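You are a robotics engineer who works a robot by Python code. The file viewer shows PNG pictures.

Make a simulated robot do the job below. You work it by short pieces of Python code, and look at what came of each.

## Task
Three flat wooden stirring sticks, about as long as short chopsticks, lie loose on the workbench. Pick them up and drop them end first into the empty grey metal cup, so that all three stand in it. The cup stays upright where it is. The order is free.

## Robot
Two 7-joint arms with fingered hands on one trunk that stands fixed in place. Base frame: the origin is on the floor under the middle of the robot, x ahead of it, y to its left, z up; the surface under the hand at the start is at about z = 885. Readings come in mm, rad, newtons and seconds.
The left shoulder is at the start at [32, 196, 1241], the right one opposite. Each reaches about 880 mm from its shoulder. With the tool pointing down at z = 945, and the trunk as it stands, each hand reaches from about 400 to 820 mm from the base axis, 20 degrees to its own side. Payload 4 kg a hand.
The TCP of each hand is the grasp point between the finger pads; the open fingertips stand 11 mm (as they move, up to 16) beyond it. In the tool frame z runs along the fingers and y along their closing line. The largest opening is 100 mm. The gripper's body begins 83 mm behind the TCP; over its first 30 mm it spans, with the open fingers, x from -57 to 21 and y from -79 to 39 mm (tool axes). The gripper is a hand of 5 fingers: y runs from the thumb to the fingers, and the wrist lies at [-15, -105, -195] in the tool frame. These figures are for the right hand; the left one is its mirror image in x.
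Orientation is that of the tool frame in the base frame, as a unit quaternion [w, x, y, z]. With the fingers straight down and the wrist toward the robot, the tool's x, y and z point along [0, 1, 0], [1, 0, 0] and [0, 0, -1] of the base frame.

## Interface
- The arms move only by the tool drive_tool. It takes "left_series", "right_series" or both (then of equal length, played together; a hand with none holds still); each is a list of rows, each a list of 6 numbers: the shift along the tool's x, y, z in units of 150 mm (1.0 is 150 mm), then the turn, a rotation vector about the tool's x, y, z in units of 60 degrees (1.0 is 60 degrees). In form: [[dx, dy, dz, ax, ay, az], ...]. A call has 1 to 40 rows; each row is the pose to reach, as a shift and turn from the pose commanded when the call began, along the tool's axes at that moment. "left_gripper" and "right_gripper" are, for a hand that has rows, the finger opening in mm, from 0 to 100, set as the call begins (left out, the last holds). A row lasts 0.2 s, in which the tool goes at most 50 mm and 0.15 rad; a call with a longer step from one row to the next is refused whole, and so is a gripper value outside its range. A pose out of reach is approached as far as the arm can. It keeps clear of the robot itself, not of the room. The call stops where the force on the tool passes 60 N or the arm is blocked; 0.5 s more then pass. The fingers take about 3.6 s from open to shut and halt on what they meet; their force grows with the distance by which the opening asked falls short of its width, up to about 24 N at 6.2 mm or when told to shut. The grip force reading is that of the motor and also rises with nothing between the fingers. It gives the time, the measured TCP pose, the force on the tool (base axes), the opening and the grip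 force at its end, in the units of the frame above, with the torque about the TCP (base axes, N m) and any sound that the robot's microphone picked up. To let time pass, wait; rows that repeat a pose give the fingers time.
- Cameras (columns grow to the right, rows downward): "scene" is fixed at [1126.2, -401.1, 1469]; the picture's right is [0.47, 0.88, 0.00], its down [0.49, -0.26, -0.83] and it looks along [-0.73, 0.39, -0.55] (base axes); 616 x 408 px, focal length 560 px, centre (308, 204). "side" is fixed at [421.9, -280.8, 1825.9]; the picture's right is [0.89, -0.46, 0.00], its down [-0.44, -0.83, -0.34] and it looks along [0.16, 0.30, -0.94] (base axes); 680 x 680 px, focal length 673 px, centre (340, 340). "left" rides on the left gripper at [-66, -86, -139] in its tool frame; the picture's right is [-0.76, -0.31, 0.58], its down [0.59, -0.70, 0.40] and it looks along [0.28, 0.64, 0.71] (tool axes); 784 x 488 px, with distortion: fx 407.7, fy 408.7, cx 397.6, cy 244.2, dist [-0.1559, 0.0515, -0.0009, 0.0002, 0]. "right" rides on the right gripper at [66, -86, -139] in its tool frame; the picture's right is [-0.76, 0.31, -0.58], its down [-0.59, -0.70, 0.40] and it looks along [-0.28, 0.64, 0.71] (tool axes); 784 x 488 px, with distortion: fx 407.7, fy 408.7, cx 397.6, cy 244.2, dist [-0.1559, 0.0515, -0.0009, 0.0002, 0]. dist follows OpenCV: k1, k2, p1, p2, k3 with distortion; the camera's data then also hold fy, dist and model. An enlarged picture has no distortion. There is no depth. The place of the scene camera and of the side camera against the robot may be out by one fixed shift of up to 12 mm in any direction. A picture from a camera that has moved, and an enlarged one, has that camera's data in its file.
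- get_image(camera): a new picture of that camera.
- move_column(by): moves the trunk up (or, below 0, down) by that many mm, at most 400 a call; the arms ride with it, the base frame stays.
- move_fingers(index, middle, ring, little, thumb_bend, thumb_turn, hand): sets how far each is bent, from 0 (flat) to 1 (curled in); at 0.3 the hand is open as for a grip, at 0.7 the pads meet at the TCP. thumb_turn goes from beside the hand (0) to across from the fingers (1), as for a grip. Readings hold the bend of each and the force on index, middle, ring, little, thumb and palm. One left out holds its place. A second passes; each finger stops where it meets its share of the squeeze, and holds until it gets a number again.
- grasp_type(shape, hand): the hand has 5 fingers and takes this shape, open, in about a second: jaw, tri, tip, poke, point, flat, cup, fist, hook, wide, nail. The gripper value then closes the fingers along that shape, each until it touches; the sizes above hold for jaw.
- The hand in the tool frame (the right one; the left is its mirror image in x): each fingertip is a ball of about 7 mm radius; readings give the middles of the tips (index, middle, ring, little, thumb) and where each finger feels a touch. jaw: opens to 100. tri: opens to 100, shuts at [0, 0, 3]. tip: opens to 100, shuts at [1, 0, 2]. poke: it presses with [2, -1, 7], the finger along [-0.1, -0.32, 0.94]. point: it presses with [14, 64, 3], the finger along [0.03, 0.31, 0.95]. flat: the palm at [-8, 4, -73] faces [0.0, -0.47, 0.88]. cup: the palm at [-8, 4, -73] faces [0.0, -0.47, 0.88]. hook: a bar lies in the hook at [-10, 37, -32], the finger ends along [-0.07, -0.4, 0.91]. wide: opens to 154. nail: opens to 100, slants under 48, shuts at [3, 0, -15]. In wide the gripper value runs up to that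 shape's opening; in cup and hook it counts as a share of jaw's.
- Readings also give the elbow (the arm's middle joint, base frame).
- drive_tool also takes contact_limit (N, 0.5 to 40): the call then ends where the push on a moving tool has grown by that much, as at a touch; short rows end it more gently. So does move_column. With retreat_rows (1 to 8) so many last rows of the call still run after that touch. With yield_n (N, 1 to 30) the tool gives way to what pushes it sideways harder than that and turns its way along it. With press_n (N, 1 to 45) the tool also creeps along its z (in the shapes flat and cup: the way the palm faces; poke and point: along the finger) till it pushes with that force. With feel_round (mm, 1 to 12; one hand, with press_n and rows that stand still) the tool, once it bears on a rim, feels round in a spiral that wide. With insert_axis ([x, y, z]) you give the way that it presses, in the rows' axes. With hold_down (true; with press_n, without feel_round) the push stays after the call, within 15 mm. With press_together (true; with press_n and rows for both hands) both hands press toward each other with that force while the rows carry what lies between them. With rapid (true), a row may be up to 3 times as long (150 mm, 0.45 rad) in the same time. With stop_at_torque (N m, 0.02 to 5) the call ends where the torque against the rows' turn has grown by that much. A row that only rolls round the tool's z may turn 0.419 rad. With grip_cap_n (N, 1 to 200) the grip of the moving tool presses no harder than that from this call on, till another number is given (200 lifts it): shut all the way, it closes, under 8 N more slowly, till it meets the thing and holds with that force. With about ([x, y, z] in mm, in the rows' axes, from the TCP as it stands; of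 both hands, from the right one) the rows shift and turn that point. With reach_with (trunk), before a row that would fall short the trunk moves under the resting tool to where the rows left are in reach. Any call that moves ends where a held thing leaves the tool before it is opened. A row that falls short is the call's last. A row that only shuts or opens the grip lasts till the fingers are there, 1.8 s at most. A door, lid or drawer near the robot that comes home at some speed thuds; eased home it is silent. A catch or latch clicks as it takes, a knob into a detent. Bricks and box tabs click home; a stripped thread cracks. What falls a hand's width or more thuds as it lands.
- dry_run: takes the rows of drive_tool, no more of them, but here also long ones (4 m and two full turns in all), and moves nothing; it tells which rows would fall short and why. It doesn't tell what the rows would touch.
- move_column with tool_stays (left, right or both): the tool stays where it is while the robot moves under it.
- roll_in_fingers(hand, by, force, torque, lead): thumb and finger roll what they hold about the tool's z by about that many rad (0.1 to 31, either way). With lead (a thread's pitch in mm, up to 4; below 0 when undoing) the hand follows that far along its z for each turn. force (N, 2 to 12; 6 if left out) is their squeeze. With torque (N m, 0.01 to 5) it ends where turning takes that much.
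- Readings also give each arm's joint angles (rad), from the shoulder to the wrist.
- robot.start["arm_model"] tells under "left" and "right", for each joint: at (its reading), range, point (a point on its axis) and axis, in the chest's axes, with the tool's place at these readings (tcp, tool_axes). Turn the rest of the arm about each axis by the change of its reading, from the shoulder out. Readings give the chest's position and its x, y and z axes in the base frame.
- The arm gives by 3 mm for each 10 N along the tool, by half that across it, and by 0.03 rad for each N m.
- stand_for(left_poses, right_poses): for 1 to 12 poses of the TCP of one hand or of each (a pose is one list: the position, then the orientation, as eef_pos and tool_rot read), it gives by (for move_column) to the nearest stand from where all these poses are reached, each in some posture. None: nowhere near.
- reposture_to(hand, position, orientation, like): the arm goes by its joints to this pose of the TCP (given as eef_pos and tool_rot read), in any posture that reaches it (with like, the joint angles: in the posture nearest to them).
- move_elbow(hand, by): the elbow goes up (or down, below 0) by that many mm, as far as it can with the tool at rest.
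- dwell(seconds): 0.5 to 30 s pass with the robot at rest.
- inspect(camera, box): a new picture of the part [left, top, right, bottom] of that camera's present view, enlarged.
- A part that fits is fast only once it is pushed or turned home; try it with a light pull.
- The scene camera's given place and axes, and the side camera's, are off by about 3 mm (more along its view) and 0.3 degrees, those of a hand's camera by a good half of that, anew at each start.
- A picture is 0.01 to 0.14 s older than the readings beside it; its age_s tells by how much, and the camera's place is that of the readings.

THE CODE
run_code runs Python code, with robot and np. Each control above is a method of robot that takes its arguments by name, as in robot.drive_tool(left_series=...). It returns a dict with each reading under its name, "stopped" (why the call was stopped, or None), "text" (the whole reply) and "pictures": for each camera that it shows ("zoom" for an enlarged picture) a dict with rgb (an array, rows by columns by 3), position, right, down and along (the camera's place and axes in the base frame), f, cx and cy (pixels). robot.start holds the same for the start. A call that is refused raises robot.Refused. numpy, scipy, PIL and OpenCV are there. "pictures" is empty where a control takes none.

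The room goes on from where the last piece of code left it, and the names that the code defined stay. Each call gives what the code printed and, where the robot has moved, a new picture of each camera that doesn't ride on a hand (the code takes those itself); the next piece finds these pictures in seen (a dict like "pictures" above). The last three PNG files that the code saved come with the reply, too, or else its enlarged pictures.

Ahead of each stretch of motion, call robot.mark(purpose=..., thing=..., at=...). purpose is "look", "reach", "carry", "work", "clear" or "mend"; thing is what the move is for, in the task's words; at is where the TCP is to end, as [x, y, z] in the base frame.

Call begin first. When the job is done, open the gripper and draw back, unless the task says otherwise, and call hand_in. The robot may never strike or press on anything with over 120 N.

Request:
begin()

```text
The code runs in /workdir/runs/start0.
time: 0.0
left_eef_pos: [580.6, 89.6, 1225.1]
left_tool_rot: [0.001, 0.708, 0.707, 0.0]
left_force: [0.2, -0.1, -0.7]
left_moment: [-0.01, 0.0, -0.02]
left_gripper_width: 99.9
left_grasp_force: 0.0
left_shape: jaw
left_bend: [0.3, 0.3, 0.3, 0.3, 0.3, 0.98]
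left_finger forces: [0.0, 0.0, 0.0, 0.0, 0.0, 0.0]
left_fingertips: [[-5.7, 54.4, 0.3], [11.4, 57.2, 3.7], [28.4, 58.1, 0.3], [43.1, 52.6, -21.0], [0.6, -57.4, 2.8]]
left_joint angles: [1.414, 0.365, -0.714, 1.679, 0.77, -1.983, 0.784]
left_elbow: [359.3, 300.1, 1198.5]
right_eef_pos: [440.1, -269.2, 1177.9]
right_tool_rot: [0.0, 0.707, 0.707, 0.0]
right_force: [-0.2, 0.2, -0.2]
right_moment: [-0.01, 0.0, -0.03]
right_gripper_width: 99.9
right_grasp_force: 0.0
right_shape: jaw
right_bend: [0.3, 0.3, 0.3, 0.3, 0.3, 0.98]
right_finger forces: [0.0, 0.0, 0.0, 0.0, 0.0, 0.0]
right_fingertips: [[6.6, 55.3, -0.2], [-10.8, 56.3, 3.4], [-28.0, 57.0, 0.4], [-43.3, 53.2, -21.3], [-0.1, -58.0, 3.0]]
right_joint angles: [1.133, 1.124, -0.525, 2.244, 1.23, -1.789, 0.848]
right_elbow: [190.2, -499.6, 1190.7]
trunk travel left (down, up): [-439.0, 308.0]
chest position: [13.3, -0.0, 1241.1]
chest axes: [[0.9992, 0.0002, -0.041], [-0.0002, 1.0, 0.0001], [0.041, -0.0001, 0.9992]]
at 0 s; pictures: scene, side
```

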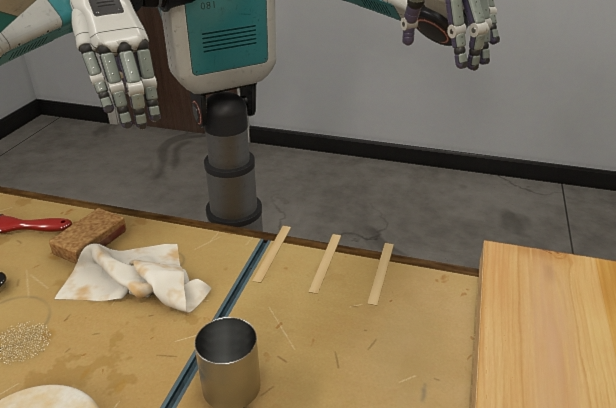

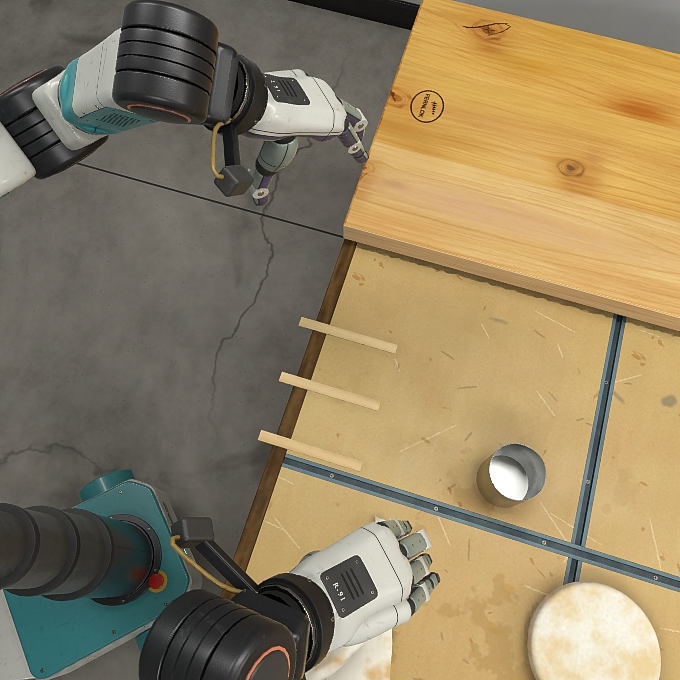

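```python
from PIL import Image
import json
print(robot.start.keys())
print(robot.start['arm_model'])
for k,p in robot.start['pictures'].items():
    print(k,{a:b for a,b in p.items() if a!='rgb'})
z1=robot.inspect(camera='side',box=[240,300,420,480])
z2=robot.inspect(camera='scene',box=[235,205,415,325])
z3=robot.inspect(camera='scene',box=[150,298,315,408])
for z in (z1,z2,z3):
    p=z['pictures']['zoom'];print(p['rgb'].shape,{a:b for a,b in p.items() if a!='rgb'})
```

```text
dict_keys(['stopped', 'text', 'time', 'left_eef_pos', 'left_tool_rot', 'left_force', 'left_moment', 'left_gripper_width', 'left_grasp_force', 'left_shape', 'left_bend', 'left_finger forces', 'left_fingertips', 'left_joint angles', 'left_elbow', 'right_eef_pos', 'right_tool_rot', 'right_force', 'right_moment', 'right_gripper_width', 'right_grasp_force', 'right_shape', 'right_bend', 'right_finger forces', 'right_fingertips', 'right_joint angles', 'right_elbow', 'trunk travel left (down, up)', 'chest position', 'chest axes', 'pictures', 'arm_model'])
{'left': {'at': [1.41354, 0.36565, -0.71454, 1.67848, 0.76917, -1.98287, 0.78383], 'range': [[-1.15192, 2.96706], [-0.40143, 2.56563], [-2.56563, 2.56563], [0.03491, 2.51327], [-2.86234, 2.86234], [-2.00713, 2.00713], [-3.00197, 3.00197]], 'point': [[19.5, 125.3, 0.3], [19.5, 196.3, 0.3], [114.4, 233.1, -14.7], [346.7, 300.4, -28.2], [400.9, 243.6, 42.8], [454.3, 104.3, 198.2], [489.2, 104.3, 155.7]], 'axis': [[0.0, -1.0, 0.0001], [0.1561, 0.0001, 0.9877], [-0.9225, -0.3575, 0.1458], [0.1645, -0.7055, -0.6893], [-0.2482, 0.6468, -0.7212], [-0.5459, -0.7084, -0.4474], [-0.6339, -0.0001, 0.7734]], 'slides': [False, False, False, False, False, False, False], 'tcp': [567.4, 89.3, 7.7], 'tool_axes': [[-0.0003, 1.0, -0.0001], [0.9992, 0.0003, 0.0408], [0.0408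, -0.0001, -0.9992]]}, 'right': {'at': [1.13272, 1.12347, -0.52534, 2.24467, 1.23011, -1.78914, 0.84788], 'range': [[-1.15192, 2.96706], [-0.40143, 2.56563], [-2.56563, 2.56563], [0.03491, 2.51327], [-2.86234, 2.86234], [-2.00713, 2.00713], [-3.00197, 3.00197]], 'point': [[19.5, -125.1, 0.3], [19.5, -196.1, 0.3], [59.8, -288.9, -18.6], [177.6, -498.9, -44.6], [238.3, -442.0, 20.8], [316.3, -284.3, 145.1], [351.1, -284.3, 102.6]], 'axis': [[0.0, -1.0, 0.0001], [-0.4238, -0.0001, -0.9058], [0.3918, -0.9016, -0.1832], [-0.494, -0.3742, 0.7848], [0.3619, 0.7322, 0.577], [0.58, -0.6614, 0.4755], [0.6341, 0.0, -0.7733]], 'slides': [False, False, False, False, False, False, False], 'tcp': [429.4, -269.3, -45.4], 'tool_axes': [[-0.0002, 1.0, -0.0001], [0.9992, 0.0002, 0.041], [0.041, -0.0001, -0.9992]]}}
scene {'position': array([1126.2, -401.1, 1469. ]), 'right': array([0.4717, 0.8818, 0.    ]), 'down': array([ 0.4876, -0.2608, -0.8332]), 'along': array([-0.7347,  0.393 , -0.553 ]), 'f': 560.5, 'cx': 308.0, 'cy': 204.0, 'age_s': 0.117}
right {'position': array([ 354.3, -204.5, 1318.7]), 'right': array([ 0.3076, -0.7571,  0.5764]), 'down': array([-0.7021, -0.5895, -0.3995]), 'along': array([ 0.6421, -0.2818, -0.7129]), 'f': 407.7, 'cx': 397.6, 'cy': 244.2, 'fy': 408.7, 'dist': array([-0.1559,  0.0515, -0.0009,  0.0002,  0.    ]), 'model': 'radial', 'age_s': 0.089}
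left {'position': array([ 493.9,   22.5, 1364. ]), 'right': array([-0.3084, -0.7568, -0.5763]), 'down': array([-0.7037,  0.5892, -0.3972]), 'along': array([ 0.6401,  0.283 , -0.7143]), 'f': 407.7, 'cx': 397.6, 'cy': 244.2, 'fy': 408.7, 'dist': array([-0.1559,  0.0515, -0.0009,  0.0002,  0.    ]), 'model': 'radial', 'age_s': 0.094}
side {'position': array([ 421.9, -280.8, 1825.9]), 'right': array([ 0.8858, -0.464 ,  0.    ]), 'down': array([-0.437 , -0.8342, -0.3365]), 'along': array([ 0.1562,  0.2981, -0.9417]), 'f': 673.3, 'cx': 340.0, 'cy': 340.0, 'age_s': 0.09}
(680, 680, 3) {'position': array([ 421.9, -280.8, 1825.9]), 'right': array([ 0.8858, -0.464 ,  0.    ]), 'down': array([-0.437 , -0.8342, -0.3365]), 'along': array([ 0.1562,  0.2981, -0.9417]), 'f': 2543.5, 'cx': 377.8, 'cy': 151.1, 'age_s': 0.09}
(408, 616, 3) {'position': array([1126.2, -401.1, 1469. ]), 'right': array([0.4717, 0.8818, 0.    ]), 'down': array([ 0.4876, -0.2608, -0.8332]), 'along': array([-0.7347,  0.393 , -0.553 ]), 'f': 1905.7, 'cx': 250.2, 'cy': -3.4, 'age_s': 0.117}
(408, 616, 3) {'position': array([1126.2, -401.1, 1469. ]), 'right': array([0.4717, 0.8818, 0.    ]), 'down': array([ 0.4876, -0.2608, -0.8332]), 'along': array([-0.7347,  0.393 , -0.553 ]), 'f': 2078.9, 'cx': 588.0, 'cy': -348.7, 'age_s': 0.117}
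at 0 s; pictures: 002_zoom.png, 003_zoom.png, 004_zoom.png
```

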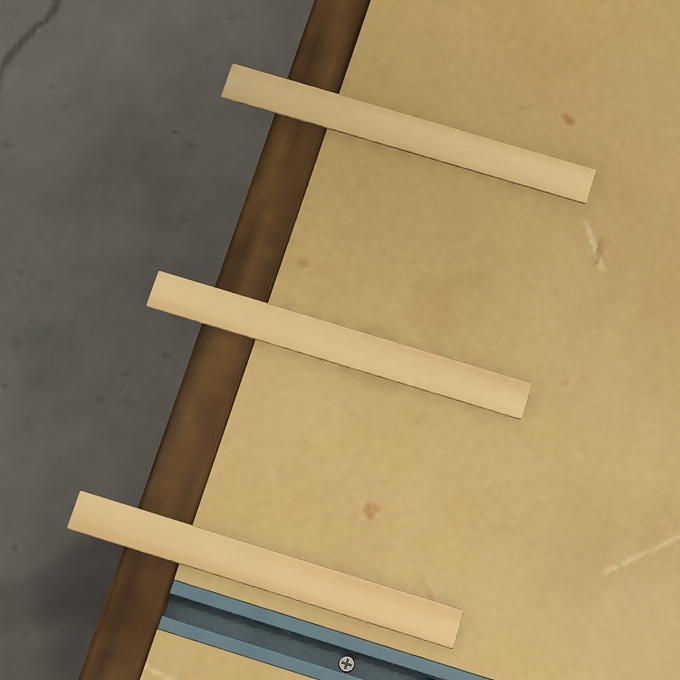

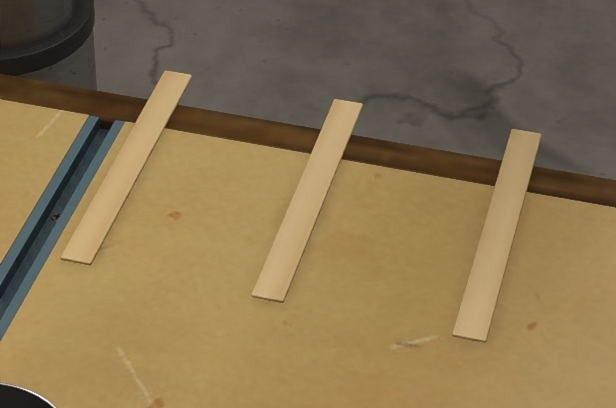

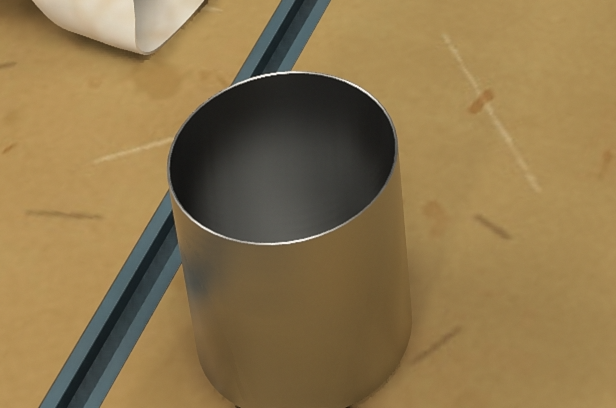

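```python
import cv2
from scipy.spatial.transform import Rotation as Rot
np.set_printoptions(precision=2,suppress=True)
def ray(p,uv):
    u,v=uv
    if 'dist' in p and p.get('dist') is not None:
        K=np.array([[p['f'],0,p['cx']],[0,p.get('fy',p['f']),p['cy']],[0,0,1.]])
        x,y=cv2.undistortPoints(np.array([[[u,v]]],float),K,np.array(p['dist'],float))[0,0]
    else:
        x,y=(u-p['cx'])/p['f'],(v-p['cy'])/p['f']
    d=np.array(p['right'])*x+np.array(p['down'])*y+np.array(p['along'])
    return np.array(p['position'],float),d/np.linalg.norm(d)
def tri(*obs):
    A=np.zeros((3,3));b=np.zeros(3);rs=[]
    for p,uv in obs:
        o,d=ray(p,uv);M=np.eye(3)-np.outer(d,d);A+=M;b+=M@o;rs.append((o,M))
    X=np.linalg.solve(A,b)
    return X,[round(float(np.linalg.norm(M@(X-o))),2) for o,M in rs]
def onz(p,uv,z):
    o,d=ray(p,uv);return o+d*(z-o[2])/d[2]
def proj(p,X):
    X=np.atleast_2d(X)-p['position']
    x=X@p['right']/(X@p['along']);y=X@p['down']/(X@p['along'])
    if p.get('dist') is not None:
        k1,k2,p1,p2,k3=p['dist'];r2=x*x+y*y;s=1+k1*r2+k2*r2*r2
        x,y=x*s+2*p1*x*y+p2*(r2+2*x*x),y*s+p1*(r2+2*y*y)+2*p2*x*y
    return np.c_[x*p['f']+p['cx'],y*p.get('fy',p['f'])+p['cy']]
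P1,P2,P3=[z['pictures']['zoom'] for z in (z1,z2,z3)]
# corners: near-left(+y), near-right(-y), far-left, far-right
S={'A':([(80,491),(67,527),(463,610),(453,648)],[(191.5,74),(164,70.5),(90.5,263),(61,259)]),
'B':([(158.5,271),(146.5,305),(531,383.5),(521.5,418.5)],[(363,103),(334.5,99),(283,300.5),(251.5,295.5)]),
'C':([(233,64),(221,96.5),(596,170),(586.5,203)],[(541,133),(512,129),(486,340),(452.5,335)])}
for k,(a,b) in S.items():
    for ua,ub in zip(a,b):
        print(k,*tri((P1,ua),(P2,ub)),onz(P1,ua,887),onz(P2,ub,887))
z4=robot.inspect(camera='side',box=[455,420,570,535])
z5=robot.inspect(camera='scene',box=[280,215,385,305])
Image.fromarray(np.vstack([robot.start['pictures']['right']['rgb'],robot.start['pictures']['left']['rgb']])).save('h.png')
Image.fromarray(z4['pictures']['zoom']['rgb']).save('z4.png')
Image.fromarray(z5['pictures']['zoom']['rgb']).save('z5.png')
```

```text
A [416.19 -54.71 897.78] [0.56, 0.56] [416.28 -51.52 887.  ] [402.79 -48.78 887.  ]
A [406.06 -64.93 897.18] [1.01, 1.01] [406.16 -61.55 887.  ] [393.24 -60.04 887.  ]
A [ 521.17 -158.54  895.3 ] [0.34, 0.34] [ 522.15 -157.12  887.  ] [ 512.39 -155.38  887.  ]
A [ 511.52 -168.85  894.45] [0.31, 0.31] [ 512.32 -167.65  887.  ] [ 503.52 -166.16  887.  ]
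B [479.3    8.73 898.29] [0.1, 0.1] [479.97  12.16 887.  ] [466.5   16.95 887.  ]
B [469.28  -1.5  897.94] [0.25, 0.25] [469.92   2.04 887.  ] [456.71   5.87 887.  ]
B [584.17 -95.12 896.04] [0.25, 0.25] [585.67 -93.56 887.  ] [575.64 -90.03 887.  ]
B [ 574.53 -105.4   895.71] [0.05, 0.05] [ 575.94 -103.81  887.  ] [ 566.15 -100.86  887.  ]
C [542.39  71.49 899.29] [0.55, 0.55] [543.77  75.59 887.  ] [529.77  82.34 887.  ]
C [532.2   61.65 898.46] [0.44, 0.44] [533.4   65.44 887.  ] [520.25  71.46 887.  ]
C [647.48 -31.91 897.05] [0.91, 0.91] [649.56 -30.12 887.  ] [639.11 -24.4  887.  ]
C [637.66 -42.1  896.43] [0.6, 0.6] [639.62 -40.27 887.  ] [629.65 -35.52 887.  ]
at 0 s; pictures: h.png, z4.png, z5.png
```

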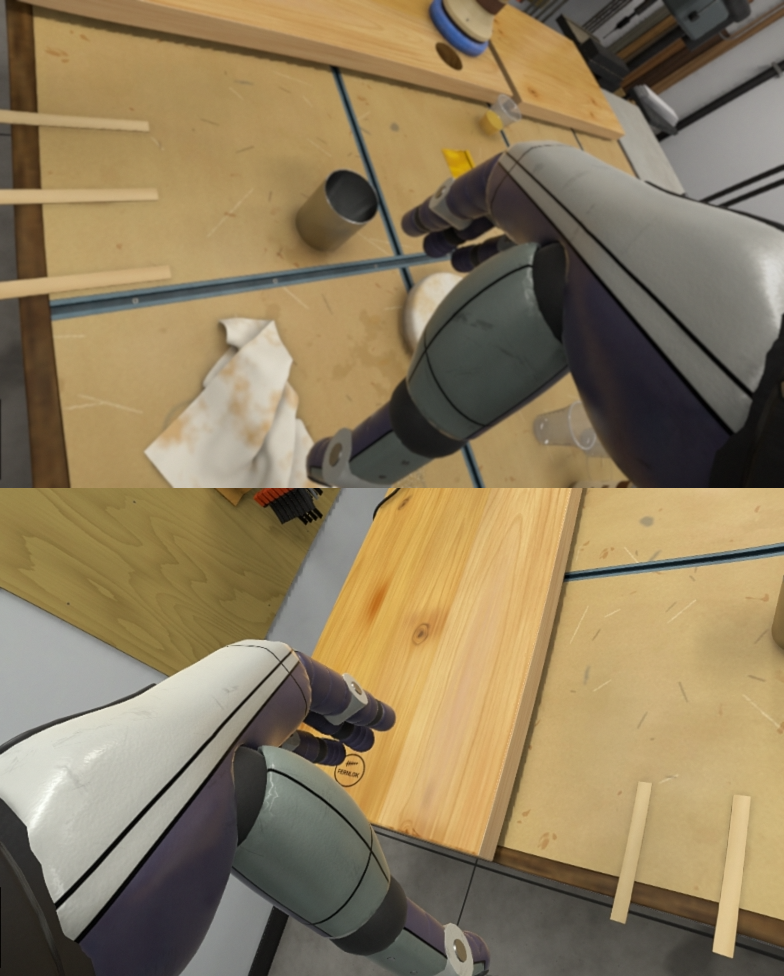

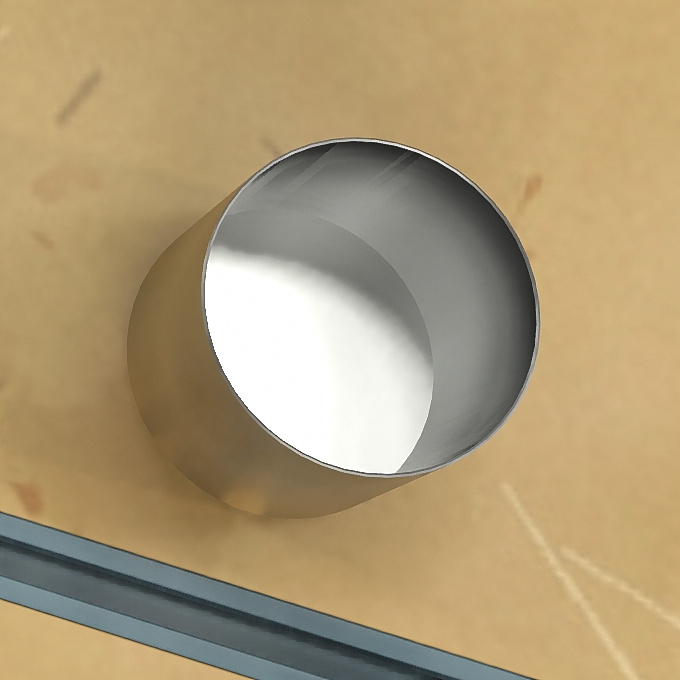

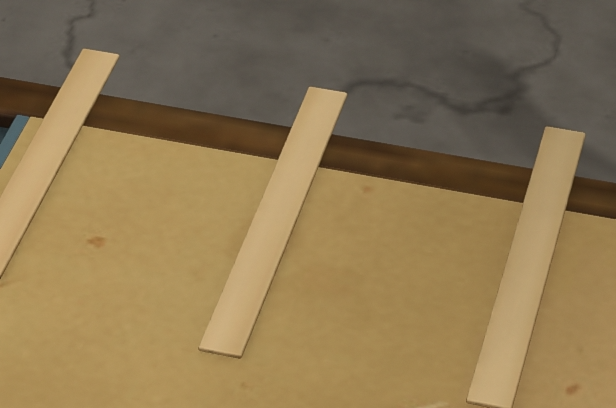

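```python
z6=robot.inspect(camera='right',box=[0,90,300,310])
z7=robot.inspect(camera='left',box=[560,270,784,488])
z8=robot.inspect(camera='right',box=[260,160,420,260])
P4,P5,P6,P7,P8=[z['pictures']['zoom'] for z in (z4,z5,z6,z7,z8)]
for p in (P6,P7,P8): print(p['rgb'].shape,{a:b for a,b in p.items() if a!='rgb'})
```

```text
(488, 784, 3) {'position': array([ 354.3, -204.5, 1318.7]), 'right': array([ 0.31, -0.76,  0.58]), 'down': array([-0.7 , -0.59, -0.4 ]), 'along': array([ 0.64, -0.28, -0.71]), 'f': 801.6, 'cx': 887.2, 'cy': 341.4, 'age_s': 0.089}
(488, 784, 3) {'position': array([ 493.9,   22.5, 1364. ]), 'right': array([-0.31, -0.76, -0.58]), 'down': array([-0.7 ,  0.59, -0.4 ]), 'along': array([ 0.64,  0.28, -0.71]), 'f': 796.3, 'cx': -97.5, 'cy': -51.7, 'age_s': 0.094}
(488, 784, 3) {'position': array([ 354.3, -204.5, 1318.7]), 'right': array([ 0.31, -0.76,  0.58]), 'down': array([-0.7 , -0.59, -0.4 ]), 'along': array([ 0.64, -0.28, -0.71]), 'f': 1950.3, 'cx': 675.2, 'cy': 411.3, 'age_s': 0.089}
at 0 s; pictures: 007_zoom.png, 008_zoom.png, 009_zoom.png
```

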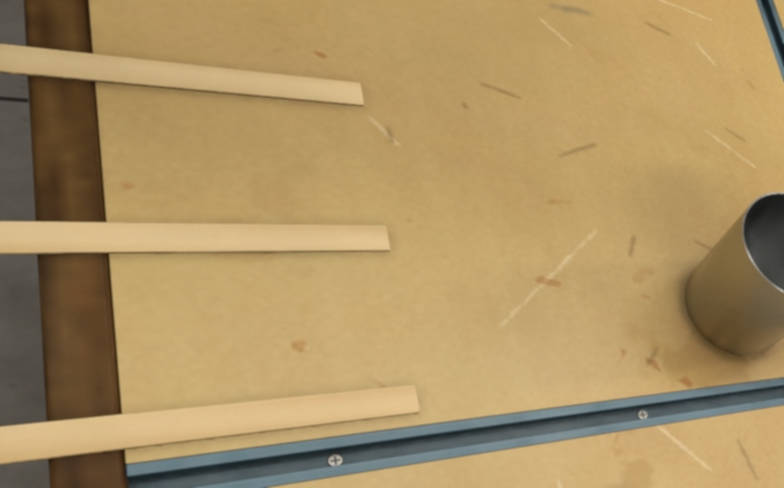

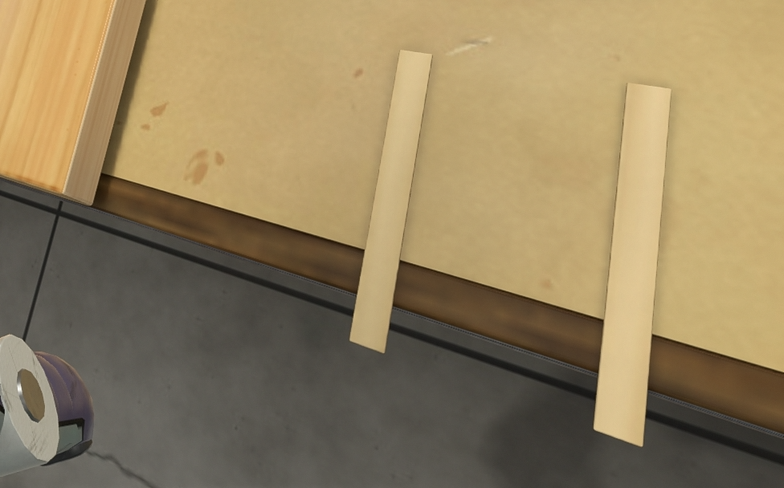

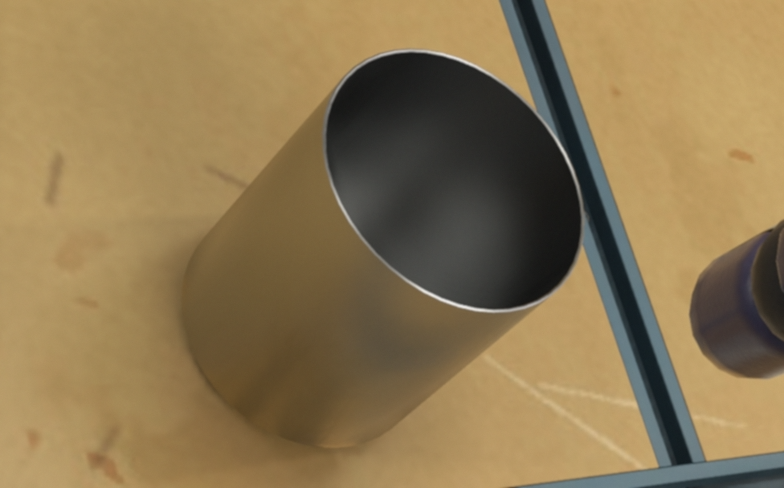

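```python
Rr={'A':[None,None,(415,385.5),(418.5,411.5)],'B':[None,None,(387,225.5),(390,250)],'C':[None,None,(361,83),(364,105)]}
Ll={'B':[(593.5,429.5),(643,447),(627.5,83.5),(671,88.5)],'C':[(349.5,341),(384.5,353),(400.5,50),(432,54)]}
for k in 'ABC':
    for i in range(4):
        X,_=tri((P1,S[k][0][i]),(P2,S[k][1][i]))
        s=f'{k}{i} fixed {X}'
        if Rr[k][i]: s+=f' R887 {onz(P6,Rr[k][i],887)}'
        if k in Ll: s+=f' L887 {onz(P7,Ll[k][i],887)}'
        if Rr[k][i] and k in Ll: s+=f' tri {tri((P6,Rr[k][i]),(P7,Ll[k][i]))}'
        print(s)
from scipy.optimize import least_squares
rim4=[(355,138.5),(540,318),(385,477),(201,295),(250,178),(480,188),(490,435),(255,418)]
rim3=[(297,71.5),(398,147),(270,244),(167.5,167),(200,105),(360,87),(350,221),(200,225)]
rim8=[(413,50),(583.5,220),(500,311),(325,140),(400,272),(520,98)]
def fitc(obs,z=None):
    def f(x):
        r=[]
        for p,pts in obs:
            for uv in pts:
                X=onz(p,uv,x[2] if z is None else z); r.append(np.linalg.norm(X[:2]-x[:2])-x[3])
        return r
    s=least_squares(f,[690,-280,980,36]);return s.x,np.array(s.fun)
print(fitc([(P4,rim4),(P3,rim3)]))
for z in (975,980,985): print(z,fitc([(P8,rim8)],z))
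print(fitc([(P4,[(127,345),(140,295),(150,435),(200,490),(290,519)])],893))
print(fitc([(P8,[(182,300),(200,365),(250,420),(330,447),(192,255)])],885))
# bench edge, board edge
for uv in [(316,0),(79,680),(370,0),(140,680)]: print(onz(P1,uv,896))
sd=robot.start['pictures']['side'];sc=robot.start['pictures']['scene']
print(tri((sd,(344,225)),(sc,(484,240))))
```

```text
A0 fixed [416.19 -54.71 897.78]
A1 fixed [406.06 -64.93 897.18]
A2 fixed [ 521.17 -158.54  895.3 ] R887 [ 523.97 -151.56  887.  ]
A3 fixed [ 511.52 -168.85  894.45] R887 [ 513.81 -160.99  887.  ]
B0 fixed [479.3    8.73 898.29] L887 [476.6  16.7 887. ]
B1 fixed [469.28  -1.5  897.94] L887 [466.09   6.03 887.  ]
B2 fixed [584.17 -95.12 896.04] R887 [588.98 -87.15 887.  ] L887 [581.47 -89.22 887.  ] tri (array([581.74, -88.52, 896.27]), [2.36, 2.36])
B3 fixed [ 574.53 -105.4   895.71] R887 [578.12 -97.08 887.  ] L887 [571.68 -99.79 887.  ] tri (array([571.65, -98.52, 896.28]), [1.79, 1.79])
C0 fixed [542.39  71.49 899.29] L887 [540.28  80.01 887.  ]
C1 fixed [532.2   61.65 898.46] L887 [530.02  69.39 887.  ]
C2 fixed [647.48 -31.91 897.05] R887 [653.24 -22.75 887.  ] L887 [645.36 -26.26 887.  ] tri (array([643.76, -26.38, 897.74]), [2.08, 2.08])
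C3 fixed [637.66 -42.1  896.43] R887 [642.48 -32.85 887.  ] L887 [635.57 -36.4  887.  ] tri (array([634.03, -36.15, 897.16]), [1.71, 1.71])
(array([ 678.6 , -270.09,  976.8 ,   35.72]), array([-0.29, -0.01, -0.03,  0.07, -0.06, -0.09, -0.43, -0.38,  0.03,
        0.15,  0.15,  0.16,  0.29,  0.13,  0.1 ,  0.2 ]))
975 (array([ 680.66, -264.63, -251.21,   35.5 ]), array([ 0.18,  0.17,  0.21,  0.17, -0.38, -0.34]))
980 (array([ 675.91, -263.76,  980.15,   34.98]), array([ 0.17,  0.17,  0.21,  0.16, -0.38, -0.34]))
985 (array([ 671.17, -262.88, -250.74,   34.47]), array([ 0.17,  0.16,  0.2 ,  0.16, -0.37, -0.33]))
(array([ 677.64, -270.73, -251.78,   34.9 ]), array([ 0.15, -0.08, -0.1 ,  0.03,  0.01]))
(array([ 685.9 , -265.46, -251.22,   36.39]), array([-0.07, -0.01,  0.06, -0.03,  0.05]))
[583.97  81.32 896.  ]
[ 386.3  -116.14  896.  ]
[602.94  71.38 896.  ]
[ 405.83 -126.36  896.  ]
(array([655.13, 151.76, 954.38]), [1.0, 1.0])
at 0 s; pictures: none, as the robot has not moved
```

```python
AM=robot.start['arm_model']
CP=np.array(robot.start['chest position']);CA=np.array(robot.start['chest axes']).T
def fk(h,q,cp=None):
    m=AM[h];R=np.eye(3);t=np.zeros(3);pts=[]
    cp=CP if cp is None else cp
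    for i in range(7):
        p=np.array(m['point'][i]);a=np.array(m['axis'][i]);a=a/np.linalg.norm(a)
        pts.append(cp+CA@(R@p+t))
        Ri=Rot.from_rotvec(a*(q[i]-m['at'][i])).as_matrix()
        t=t+R@(p-Ri@p);R=R@Ri
    return cp+CA@(R@np.array(m['tcp'])+t),CA@R@np.array(m['tool_axes']).T,np.array(pts)
def q2R(q): return Rot.from_quat([q[1],q[2],q[3],q[0]]).as_matrix()
def R2q(R):
    x,y,z,w=Rot.from_matrix(R).as_quat();return [w,x,y,z]
for h in ('left','right'): print(fk(h,AM[h]['at']))
def gR(yaw,pitch,up=True):
    yaw,pitch=np.radians([yaw,pitch])
    z=np.array([np.cos(yaw)*np.cos(pitch),np.sin(yaw)*np.cos(pitch),-np.sin(pitch)])
    y=np.array([np.cos(yaw)*np.sin(pitch),np.sin(yaw)*np.sin(pitch),np.cos(pitch)])*(1 if up else -1)
    return np.c_[np.cross(y,z),y,z]
def rows_to(p0,R0,poses):
    return [list(map(float,np.r_[R0.T@(np.array(p)-p0)/150,Rot.from_matrix(R0.T@R).as_rotvec()/np.radians(60)])) for p,R in poses]
st=robot.start
ends={'A':np.array([410,-53,888.]),'B':np.array([473,10,888.]),'C':np.array([536,73,888.])}
u=np.array([1,-1,0])/2**.5
for h in ('left','right'):
    p0=np.array(st[h+'_eef_pos']);R0=q2R(st[h+'_tool_rot'])
    for k in 'AC':
        for yaw in ((-45,) if h=='left' else (-45,-15)):
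            R=gR(yaw,10)
            r=robot.dry_run(**{h+'_series':rows_to(p0,R0,[(ends[k]-30*u,R),(ends[k]+6*u,R)])})
            print(h,k,yaw,r['text'])
```

```text
(array([ 580.54,   89.41, 1225.54]), array([[-0.,  1., -0.],
       [ 1.,  0.,  0.],
       [ 0., -0., -1.]]), array([[  32.77,  125.3 , 1240.61],
       [  32.76,  196.3 , 1240.62],
       [ 126.96,  233.12, 1221.74],
       [ 358.51,  300.47, 1198.74],
       [ 415.59,  243.68, 1267.45],
       [ 475.34,  104.37, 1420.53],
       [ 508.47,  104.38, 1376.63]]))
(array([ 440.55, -269.21, 1178.1 ]), array([[-0.,  1.,  0.],
       [ 1.,  0.,  0.],
       [ 0.,  0., -1.]]), array([[  32.82, -125.1 , 1240.59],
       [  32.84, -196.1 , 1240.58],
       [  72.35, -288.89, 1220.03],
       [ 189.03, -498.86, 1189.2 ],
       [ 252.35, -441.95, 1252.07],
       [ 335.35, -284.25, 1373.09],
       [ 368.38, -284.24, 1329.19]]))
left A -45 every row is in reach
left fingertips at the last pose, as now bent (base frame): [[416.0, -69.0, 943.0], [431.0, -60.0, 944.0], [440.0, -45.0, 946.0], [436.0, -19.0, 945.0], [408.0, -52.0, 831.0]]
left C -45 every row is in reach
left fingertips at the last pose, as now bent (base frame): [[542.0, 58.0, 943.0], [557.0, 67.0, 944.0], [566.0, 81.0, 946.0], [561.0, 107.0, 945.0], [534.0, 74.0, 831.0]]
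right A -45 right hand would fall short: row 1, 2 (row 1: joint 4 at its end (1 is at the shoulder); short by 317.0 mm and 1.326 rad; another posture of the arm reaches the last pose; with reach_with the robot looks for a place from which the rows are in reach)
right fingertips at the last pose, as now bent (base frame): [[425.0, -60.0, 943.0], [416.0, -75.0, 944.0], [401.0, -84.0, 945.0], [375.0, -80.0, 945.0], [409.0, -52.0, 831.0]]
right A -15 right hand would fall short: row 1, 2 (row 1: joint 4 at its end (1 is at the shoulder); short by 317.0 mm and 1.187 rad; another posture of the arm reaches the last pose; with reach_with the robot looks for a place from which the rows are in reach)
right fingertips at the last pose, as now bent (base frame): [[425.0, -54.0, 943.0], [424.0, -72.0, 944.0], [416.0, -87.0, 945.0], [392.0, -96.0, 945.0], [407.0, -56.0, 831.0]]
right C -45 right hand would fall short: row 1, 2 (row 1: joint 3, 6 at its end (1 is at the shoulder); short by 150.0 mm and 0.506 rad; the last pose is in reach with the trunk moved by -100.0 mm; with reach_with the robot looks for a place from which the rows are in reach)
right fingertips at the last pose, as now bent (base frame): [[551.0, 66.0, 943.0], [542.0, 51.0, 944.0], [527.0, 42.0, 945.0], [501.0, 46.0, 945.0], [535.0, 74.0, 831.0]]
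right C -15 right hand would fall short: row 1 (row 1: joint 4 at its end (1 is at the shoulder); short by 353.0 mm and 1.065 rad; another posture of the arm reaches the last pose; with reach_with the robot looks for a place from which the rows are in reach)
right fingertips at the last pose, as now bent (base frame): [[551.0, 72.0, 943.0], [550.0, 54.0, 944.0], [542.0, 39.0, 945.0], [518.0, 30.0, 945.0], [533.0, 70.0, 831.0]]
at 0 s; pictures: scene, side
```

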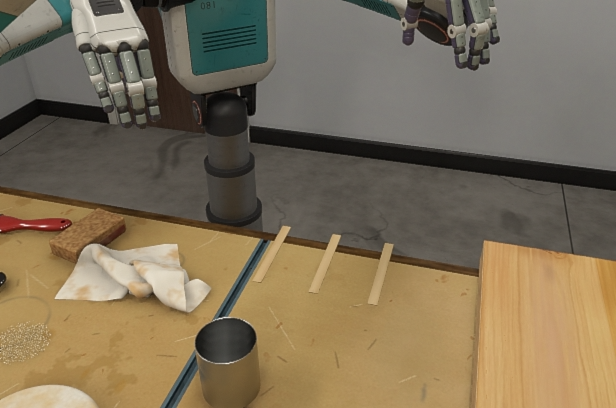

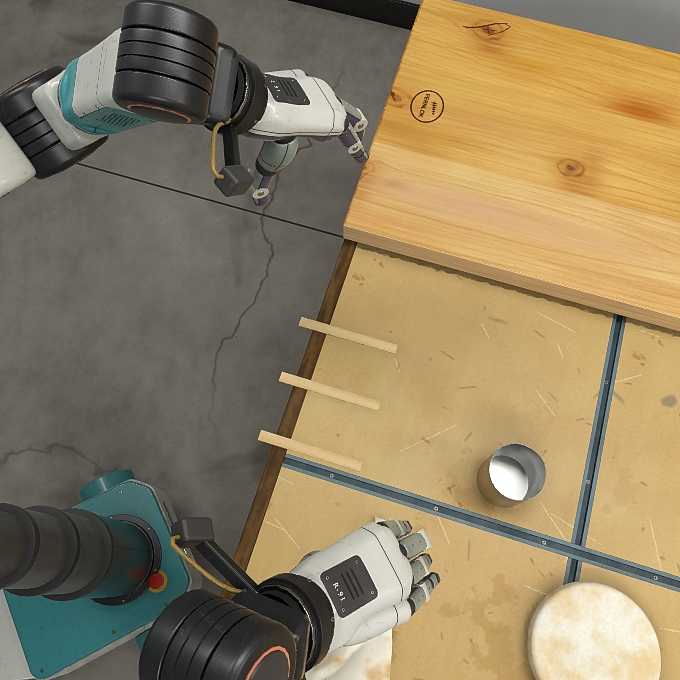

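```python
cup=np.array([677,-264,970.])
h='left';p0=np.array(st[h+'_eef_pos']);R0=q2R(st[h+'_tool_rot'])
Z=np.array([0,0,1.])
for k in 'CA':
  for yaw,pit in ((-45,72),(-55,72),(-55,80)):
    Rg=gR(-45,3);Rd=gR(yaw,pit);ud=gR(yaw,0)[:,2]
    tip1=cup+Z*20-ud*5; tip2=tip1+Rd[:,2]*70
    pa=tip1-Rd[:,2]*141;pb=tip2-Rd[:,2]*141
    poses=[(ends[k]-45*u,Rg),(ends[k]+7*u,Rg),(ends[k]+7*u+Z*40,gR(-45,8)),((ends[k]+pa)/2+Z*40,gR((yaw-45)/2,40)),(pa,Rd),(pb,Rd)]
    r=robot.dry_run(left_series=rows_to(p0,R0,poses))
    print(k,yaw,pit,pa,pb,r['text'].split('\n')[0])
print(r.keys())
```

```text
C -45 72 [ 642.65 -229.65 1124.1 ] [ 657.95 -244.95 1057.53] every row is in reach
C -55 72 [ 649.14 -224.21 1124.1 ] [ 661.55 -241.93 1057.53] every row is in reach
C -55 80 [ 660.09 -239.85 1128.86] [ 667.06 -249.8  1059.92] every row is in reach
A -45 72 [ 642.65 -229.65 1124.1 ] [ 657.95 -244.95 1057.53] every row is in reach
A -55 72 [ 649.14 -224.21 1124.1 ] [ 661.55 -241.93 1057.53] every row is in reach
A -55 80 [ 660.09 -239.85 1128.86] [ 667.06 -249.8  1059.92] every row is in reach
dict_keys(['stopped', 'text', 'every row is in reach', 'left fingertips at the last pose, as now bent (base frame)', 'pictures'])
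at 0 s; pictures: scene, side
```

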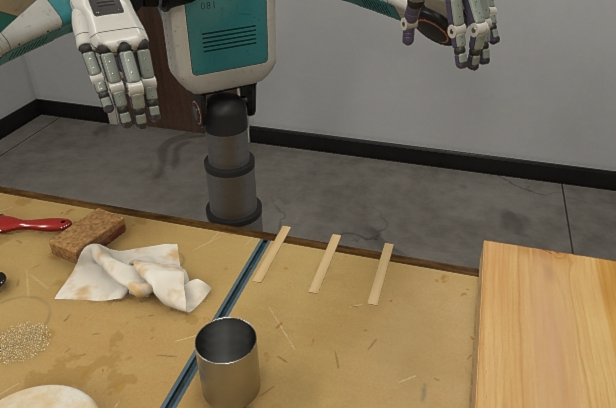

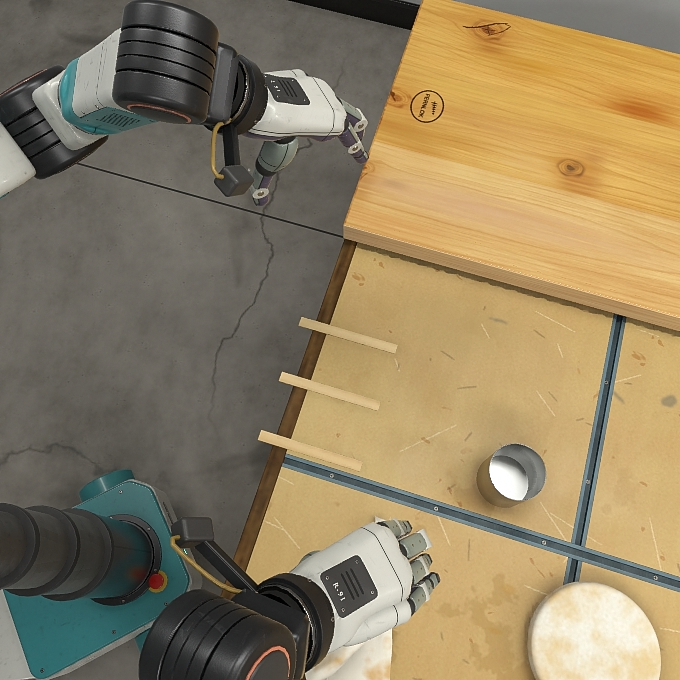

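```python
from math import comb
cmd={'p':np.array(st['left_eef_pos'],float),'R':q2R(st['left_tool_rot'])}
def bez(P,s):
    n=len(P)-1;return sum(comb(n,i)*s**i*(1-s)**(n-i)*np.array(P[i],float) for i in range(n+1))
def slerp(Ra,Rb,s): return Ra@Rot.from_rotvec(Rot.from_matrix(Ra.T@Rb).as_rotvec()*s).as_matrix()
def sample(fn,v=40,w=0.12,nmin=3,ramp=2.0):
    ss=np.linspace(0,1,401);ps=[fn(s) for s in ss]
    d=[max(np.linalg.norm(b[0]-a[0])/v,Rot.from_matrix(a[1].T@b[1]).magnitude()/w) for a,b in zip(ps,ps[1:])]
    L=np.r_[0,np.cumsum(d)];n=max(nmin,int(np.ceil(L[-1]+ramp)))
    t=np.arange(n)+.5;sp=np.minimum(1,np.minimum(t,n-t)/ramp);c=np.cumsum(sp)/sp.sum()*L[-1]
    return [fn(np.interp(x,L,ss)) for x in c]
def show(r):
    print('t',r['time'],'stopped',r['stopped'])
    for k in ('eef_pos','tool_rot','force','moment','gripper_width','grasp_force','bend','finger forces','fingertips','joint angles','elbow'): print(' ',k,r['left_'+k])
    print('  chest',r['chest position'],'right',r['right_eef_pos'],r['right_force'])
    print('  err',np.array(r['left_eef_pos'])-cmd['p'],np.degrees(Rot.from_matrix(cmd['R'].T@q2R(r['left_tool_rot'])).as_rotvec()))
    for k in r:
        if k not in st: print('  *',k,r[k])
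def go(poses,check=True,**kw):
    rows=rows_to(cmd['p'],cmd['R'],poses)
    if check:
        d=robot.dry_run(left_series=rows)
        if 'every row is in reach' not in d['text']: print('NOT RUN',d['text']);return None
    r=robot.drive_tool(left_series=rows,**kw)
    if r['stopped'] is None: cmd['p'],cmd['R']=np.array(poses[-1][0],float),poses[-1][1]
    else: cmd['p'],cmd['R']=np.array(r['left_eef_pos'],float),q2R(r['left_tool_rot'])
    show(r);return r
Rg=gR(-45,3)
pre=ends['C']-40*u
pa,Ra=cmd['p'].copy(),cmd['R'].copy()
poses=sample(lambda s:(bez([pa,pre-35*u+Z*150,pre-30*u+Z*15,pre],s),slerp(Ra,Rg,1-(1-s)**1.6)))
print(len(poses))
robot.mark(purpose='reach',thing='stirring stick',at=list(map(float,pre)))
r=go(poses,left_gripper=28)
g=robot.get_image(camera='left');Lp=g['pictures']['left'];Image.fromarray(Lp['rgb']).save('l.png')
```

```text
16
t 3.7 stopped None
  eef_pos [507.1, 101.6, 889.3]
  tool_rot [0.635, 0.67, 0.28, 0.264]
  force [0.9, 0.1, -0.7]
  moment [-0.02, 0.02, 0.0]
  gripper_width 29.2
  grasp_force 0.1
  bend [0.59, 0.59, 0.59, 0.59, 0.58, 1.0]
  finger forces [0.0, 0.0, 0.0, 0.0, 0.0, 0.0]
  fingertips [[-5.8, 21.1, 3.6], [10.8, 20.7, 4.3], [27.5, 21.7, 1.7], [43.5, 23.1, -11.8], [0.3, -21.6, 1.9]]
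  joint angles [0.087, 0.243, -0.175, 1.281, -0.377, 1.084, 0.761]
  elbow [78.2, 274.4, 907.0]
  chest [13.0, -0.2, 1241.0] right [439.8, -269.2, 1178.3] [-1.2, -0.5, -0.4]
  err [-0.62  0.32  1.3 ] [ 0.12  0.26 -0.12]
  * left joints allow a turn about the tool's z of [3.665, -2.443]
at 4 s; pictures: scene, side, l.png
```

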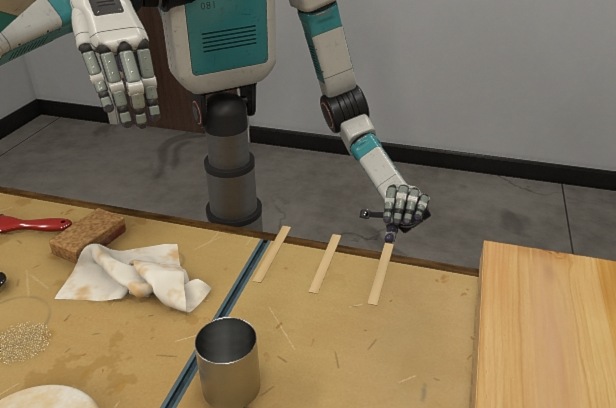

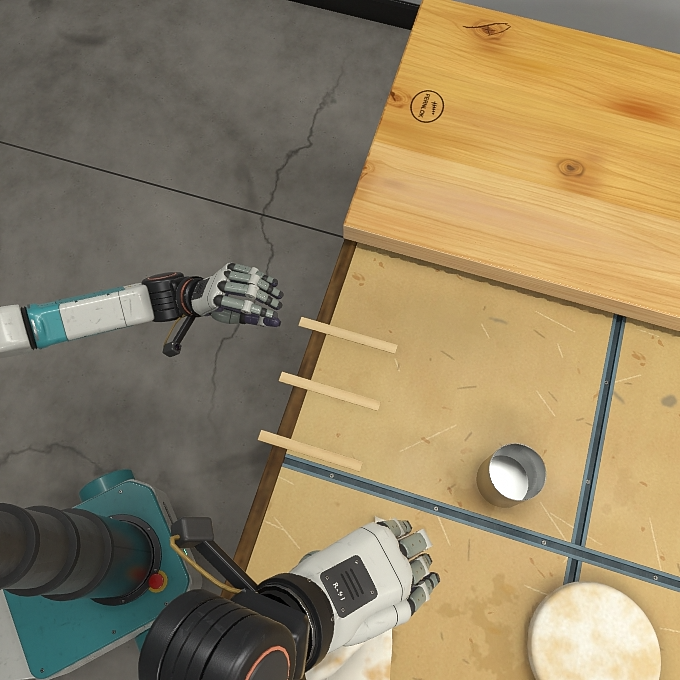

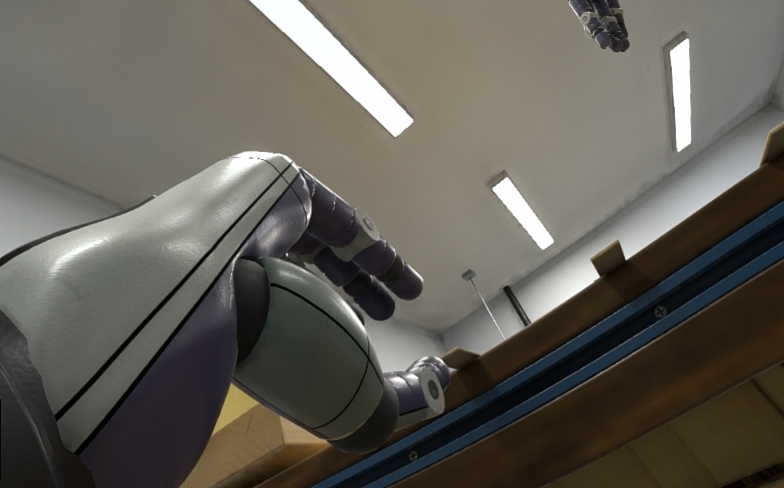

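```python
def zoom(c,box): return robot.inspect(camera=c,box=[int(b) for b in box])['pictures']['zoom']
def tipsW(r): return np.array(r['left_eef_pos'])+np.array(r['left_fingertips'])@q2R(r['left_tool_rot']).T
def draw(p,r,name,extra=None):
    im=np.ascontiguousarray(p['rgb']).copy()
    T=tipsW(r)
    for X,uv in zip(T,proj(p,T)):
        rad=7*p['f']/((X-p['position'])@p['along'])
        cv2.circle(im,(int(round(uv[0])),int(round(uv[1]))),int(round(rad)),(0,255,0),1)
    if extra is not None:
        for uv in proj(p,np.array(extra)): cv2.drawMarker(im,(int(round(uv[0])),int(round(uv[1]))),(255,0,0),cv2.MARKER_CROSS,8,1)
    Image.fromarray(im).save(name)
Q1=zoom('left',[400,220,660,400]);Q2=zoom('side',[230,255,345,370]);Q3=zoom('scene',[345,185,460,262])
draw(Q1,r,'a.png');draw(Q2,r,'b.png');draw(Q3,r,'c.png')
```

```text
at 4 s; pictures: a.png, b.png, c.png
```

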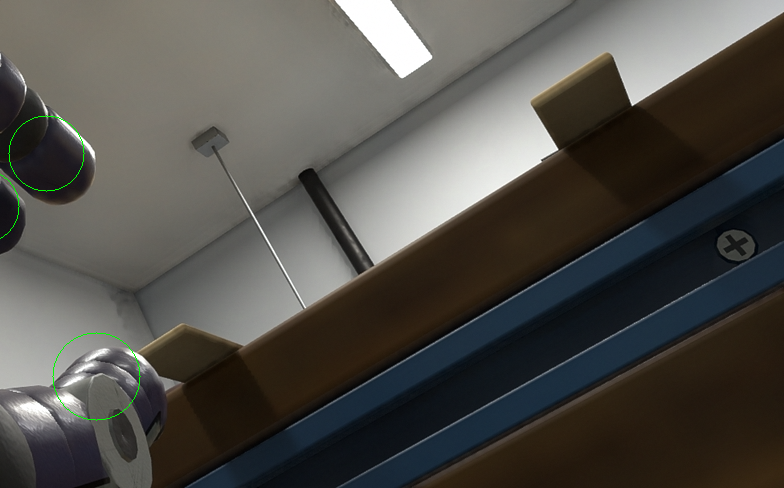

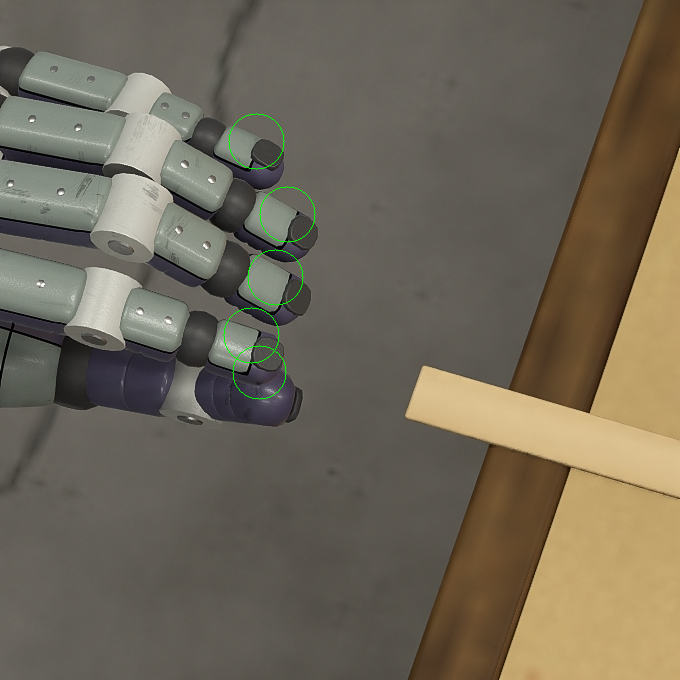

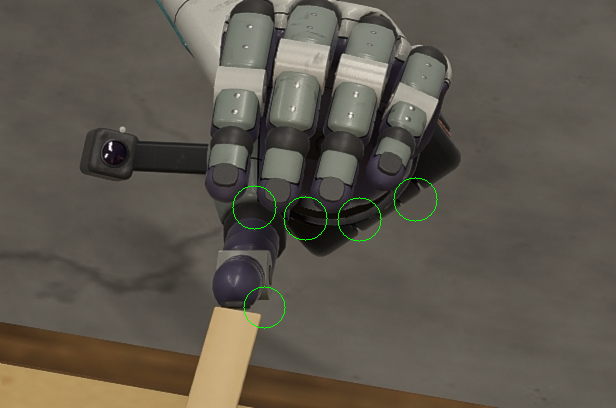

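```python
T=tipsW(r);pe=np.array(r['left_eef_pos']);Re=q2R(r['left_tool_rot'])
vis={0:((257,358),(228,181)),1:((283,298),(281,189)),2:((291,236),(334,188)),3:((258,164),(387,168)),4:((270,397),(237,283))}
for i,(a,b) in vis.items():
    X,e=tri((Q2,a),(Q3,b));print(i,X,e,'true-fixed',T[i]-X,'tool',Re.T@(T[i]-X))
c0=tri((Q2,(424,366)),(Q3,(261,314)));c1=tri((Q2,(405.5,416.5)),(Q3,(215,307)));print(c0,c1)
for nm,a,b in (('C1',(184,324.5),Ll['C'][1]),('B0',(532,103),Ll['B'][0]),('B1',(609,53.5),Ll['B'][1])):
    X,e=tri((Q1,a),(P7,b));print(nm,X,e,Re.T@(X-pe))
for z in (886,888,890):
    print(z,[onz(Q1,uv,z) for uv in ((184,326),(243,347),(185,382),(532,106),(611,57),(560,150),(633,106))])
print(Q1['position'],proj(Q3,Q1['position']))
```

```text
0 [504.29  83.59 922.25] [0.53, 0.53] true-fixed [  2.12  10.58 -12.07] tool [  9.03 -12.35  -5.28]
1 [516.86  94.84 923.07] [0.8, 0.8] true-fixed [  1.72  10.64 -13.36] tool [  8.79 -13.66  -5.53]
2 [525.79 108.54 924.35] [1.05, 1.05] true-fixed [  2.73  10.6  -13.52] tool [  9.48 -13.78  -4.78]
3 [526.74 128.76 926.12] [0.8, 0.8] true-fixed [  3.53  11.18 -13.19] tool [ 10.45 -13.44  -4.63]
4 [506.43  89.36 880.72] [0.74, 0.74] true-fixed [  1.36  11.91 -13.09] tool [  9.45 -13.46  -6.7 ]
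(array([542.51,  71.63, 899.03]), [0.56, 0.56]) (array([532.33,  61.57, 898.64]), [0.32, 0.32])
C1 [530.91  71.05 881.63] [1.22, 1.22] [-4.93 -5.58 38.78]
B0 [477.79  17.84 881.57] [1.84, 1.84] [-80.11  -5.79  38.51]
B1 [467.57   7.12 881.85] [2.19, 2.19] [-94.92  -5.52  38.78]
886 [array([542.25,  67.1 , 886.  ]), array([562.66,  46.37, 886.  ]), array([573.44,  58.18, 886.  ]), array([487.78,   9.88, 886.  ]), array([477.22,  -1.75, 886.  ]), array([507.29,  -9.97, 886.  ]), array([496.55, -21.85, 886.  ])]
888 [array([547.07,  64.8 , 888.  ]), array([568.02,  43.52, 888.  ]), array([579.08,  55.64, 888.  ]), array([491.17,   6.08, 888.  ]), array([480.34,  -5.85, 888.  ]), array([511.19, -14.29, 888.  ]), array([500.17, -26.48, 888.  ])]
890 [array([551.89,  62.5 , 890.  ]), array([573.37,  40.67, 890.  ]), array([584.71,  53.11, 890.  ]), array([494.56,   2.28, 890.  ]), array([483.46,  -9.96, 890.  ]), array([515.09, -18.61, 890.  ]), array([503.79, -31.12, 890.  ])]
[358.2 155.1 809.6] [[139.07 178.03]]
at 4 s; pictures: none, as the robot has not moved
```

```python
v=np.array([1,1,0])/2**.5
OFF=np.array([2.3,10.2,-13.])
endF={k:(tri((P1,S[k][0][0]),(P2,S[k][1][0]))[0]+tri((P1,S[k][0][1]),(P2,S[k][1][1]))[0])/2 for k in 'ABC'}
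endT={k:endF[k]+OFF for k in 'ABC'};print(endT)
gC=endT['C']+7.5*u-1.5*v;gC[2]=885.5
pa=cmd['p'].copy()
poses=sample(lambda s:(bez([pa,gC-25*u,gC],s),Rg),v=14,ramp=1.5)
robot.mark(purpose='reach',thing='stirring stick',at=list(map(float,gC)))
r=go(poses,left_gripper=18,contact_limit=6)
Q1=zoom('left',[330,250,530,400]);Q2=zoom('side',[250,265,365,380]);Q3=zoom('scene',[335,200,450,277])
draw(Q1,r,'a.png');draw(Q2,r,'b.png');draw(Q3,r,'c.png')
```

```text
{'A': array([413.43, -49.62, 884.48]), 'B': array([476.59,  13.81, 885.11]), 'C': array([539.6 ,  76.77, 885.87])}
t 6.2 stopped None
  eef_pos [542.3, 70.6, 886.5]
  tool_rot [0.635, 0.67, 0.28, 0.264]
  force [-0.2, 0.1, 0.8]
  moment [0.02, 0.0, 0.04]
  gripper_width 16.7
  grasp_force 0.1
  bend [0.61, 0.63, 0.63, 0.63, 0.63, 1.0]
  finger forces [0.0, 0.0, 0.0, 0.0, 0.0, 0.0]
  fingertips [[-5.9, 15.3, 4.4], [10.8, 16.1, 4.0], [27.3, 16.3, 0.4], [42.5, 18.7, -11.9], [0.0, -17.3, 2.4]]
  joint angles [0.206, 0.18, -0.213, 1.145, -0.396, 1.082, 0.728]
  elbow [115.6, 250.2, 911.8]
  chest [13.2, -0.0, 1241.0] right [439.9, -269.1, 1178.3] [0.7, -0.5, 0.1]
  err [-1.54  0.19  1.  ] [ 0.12  0.26 -0.12]
  * left joints allow a turn about the tool's z of [3.491, -1.92]
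at 6 s; pictures: scene, side, a.png, b.png, c.png
```

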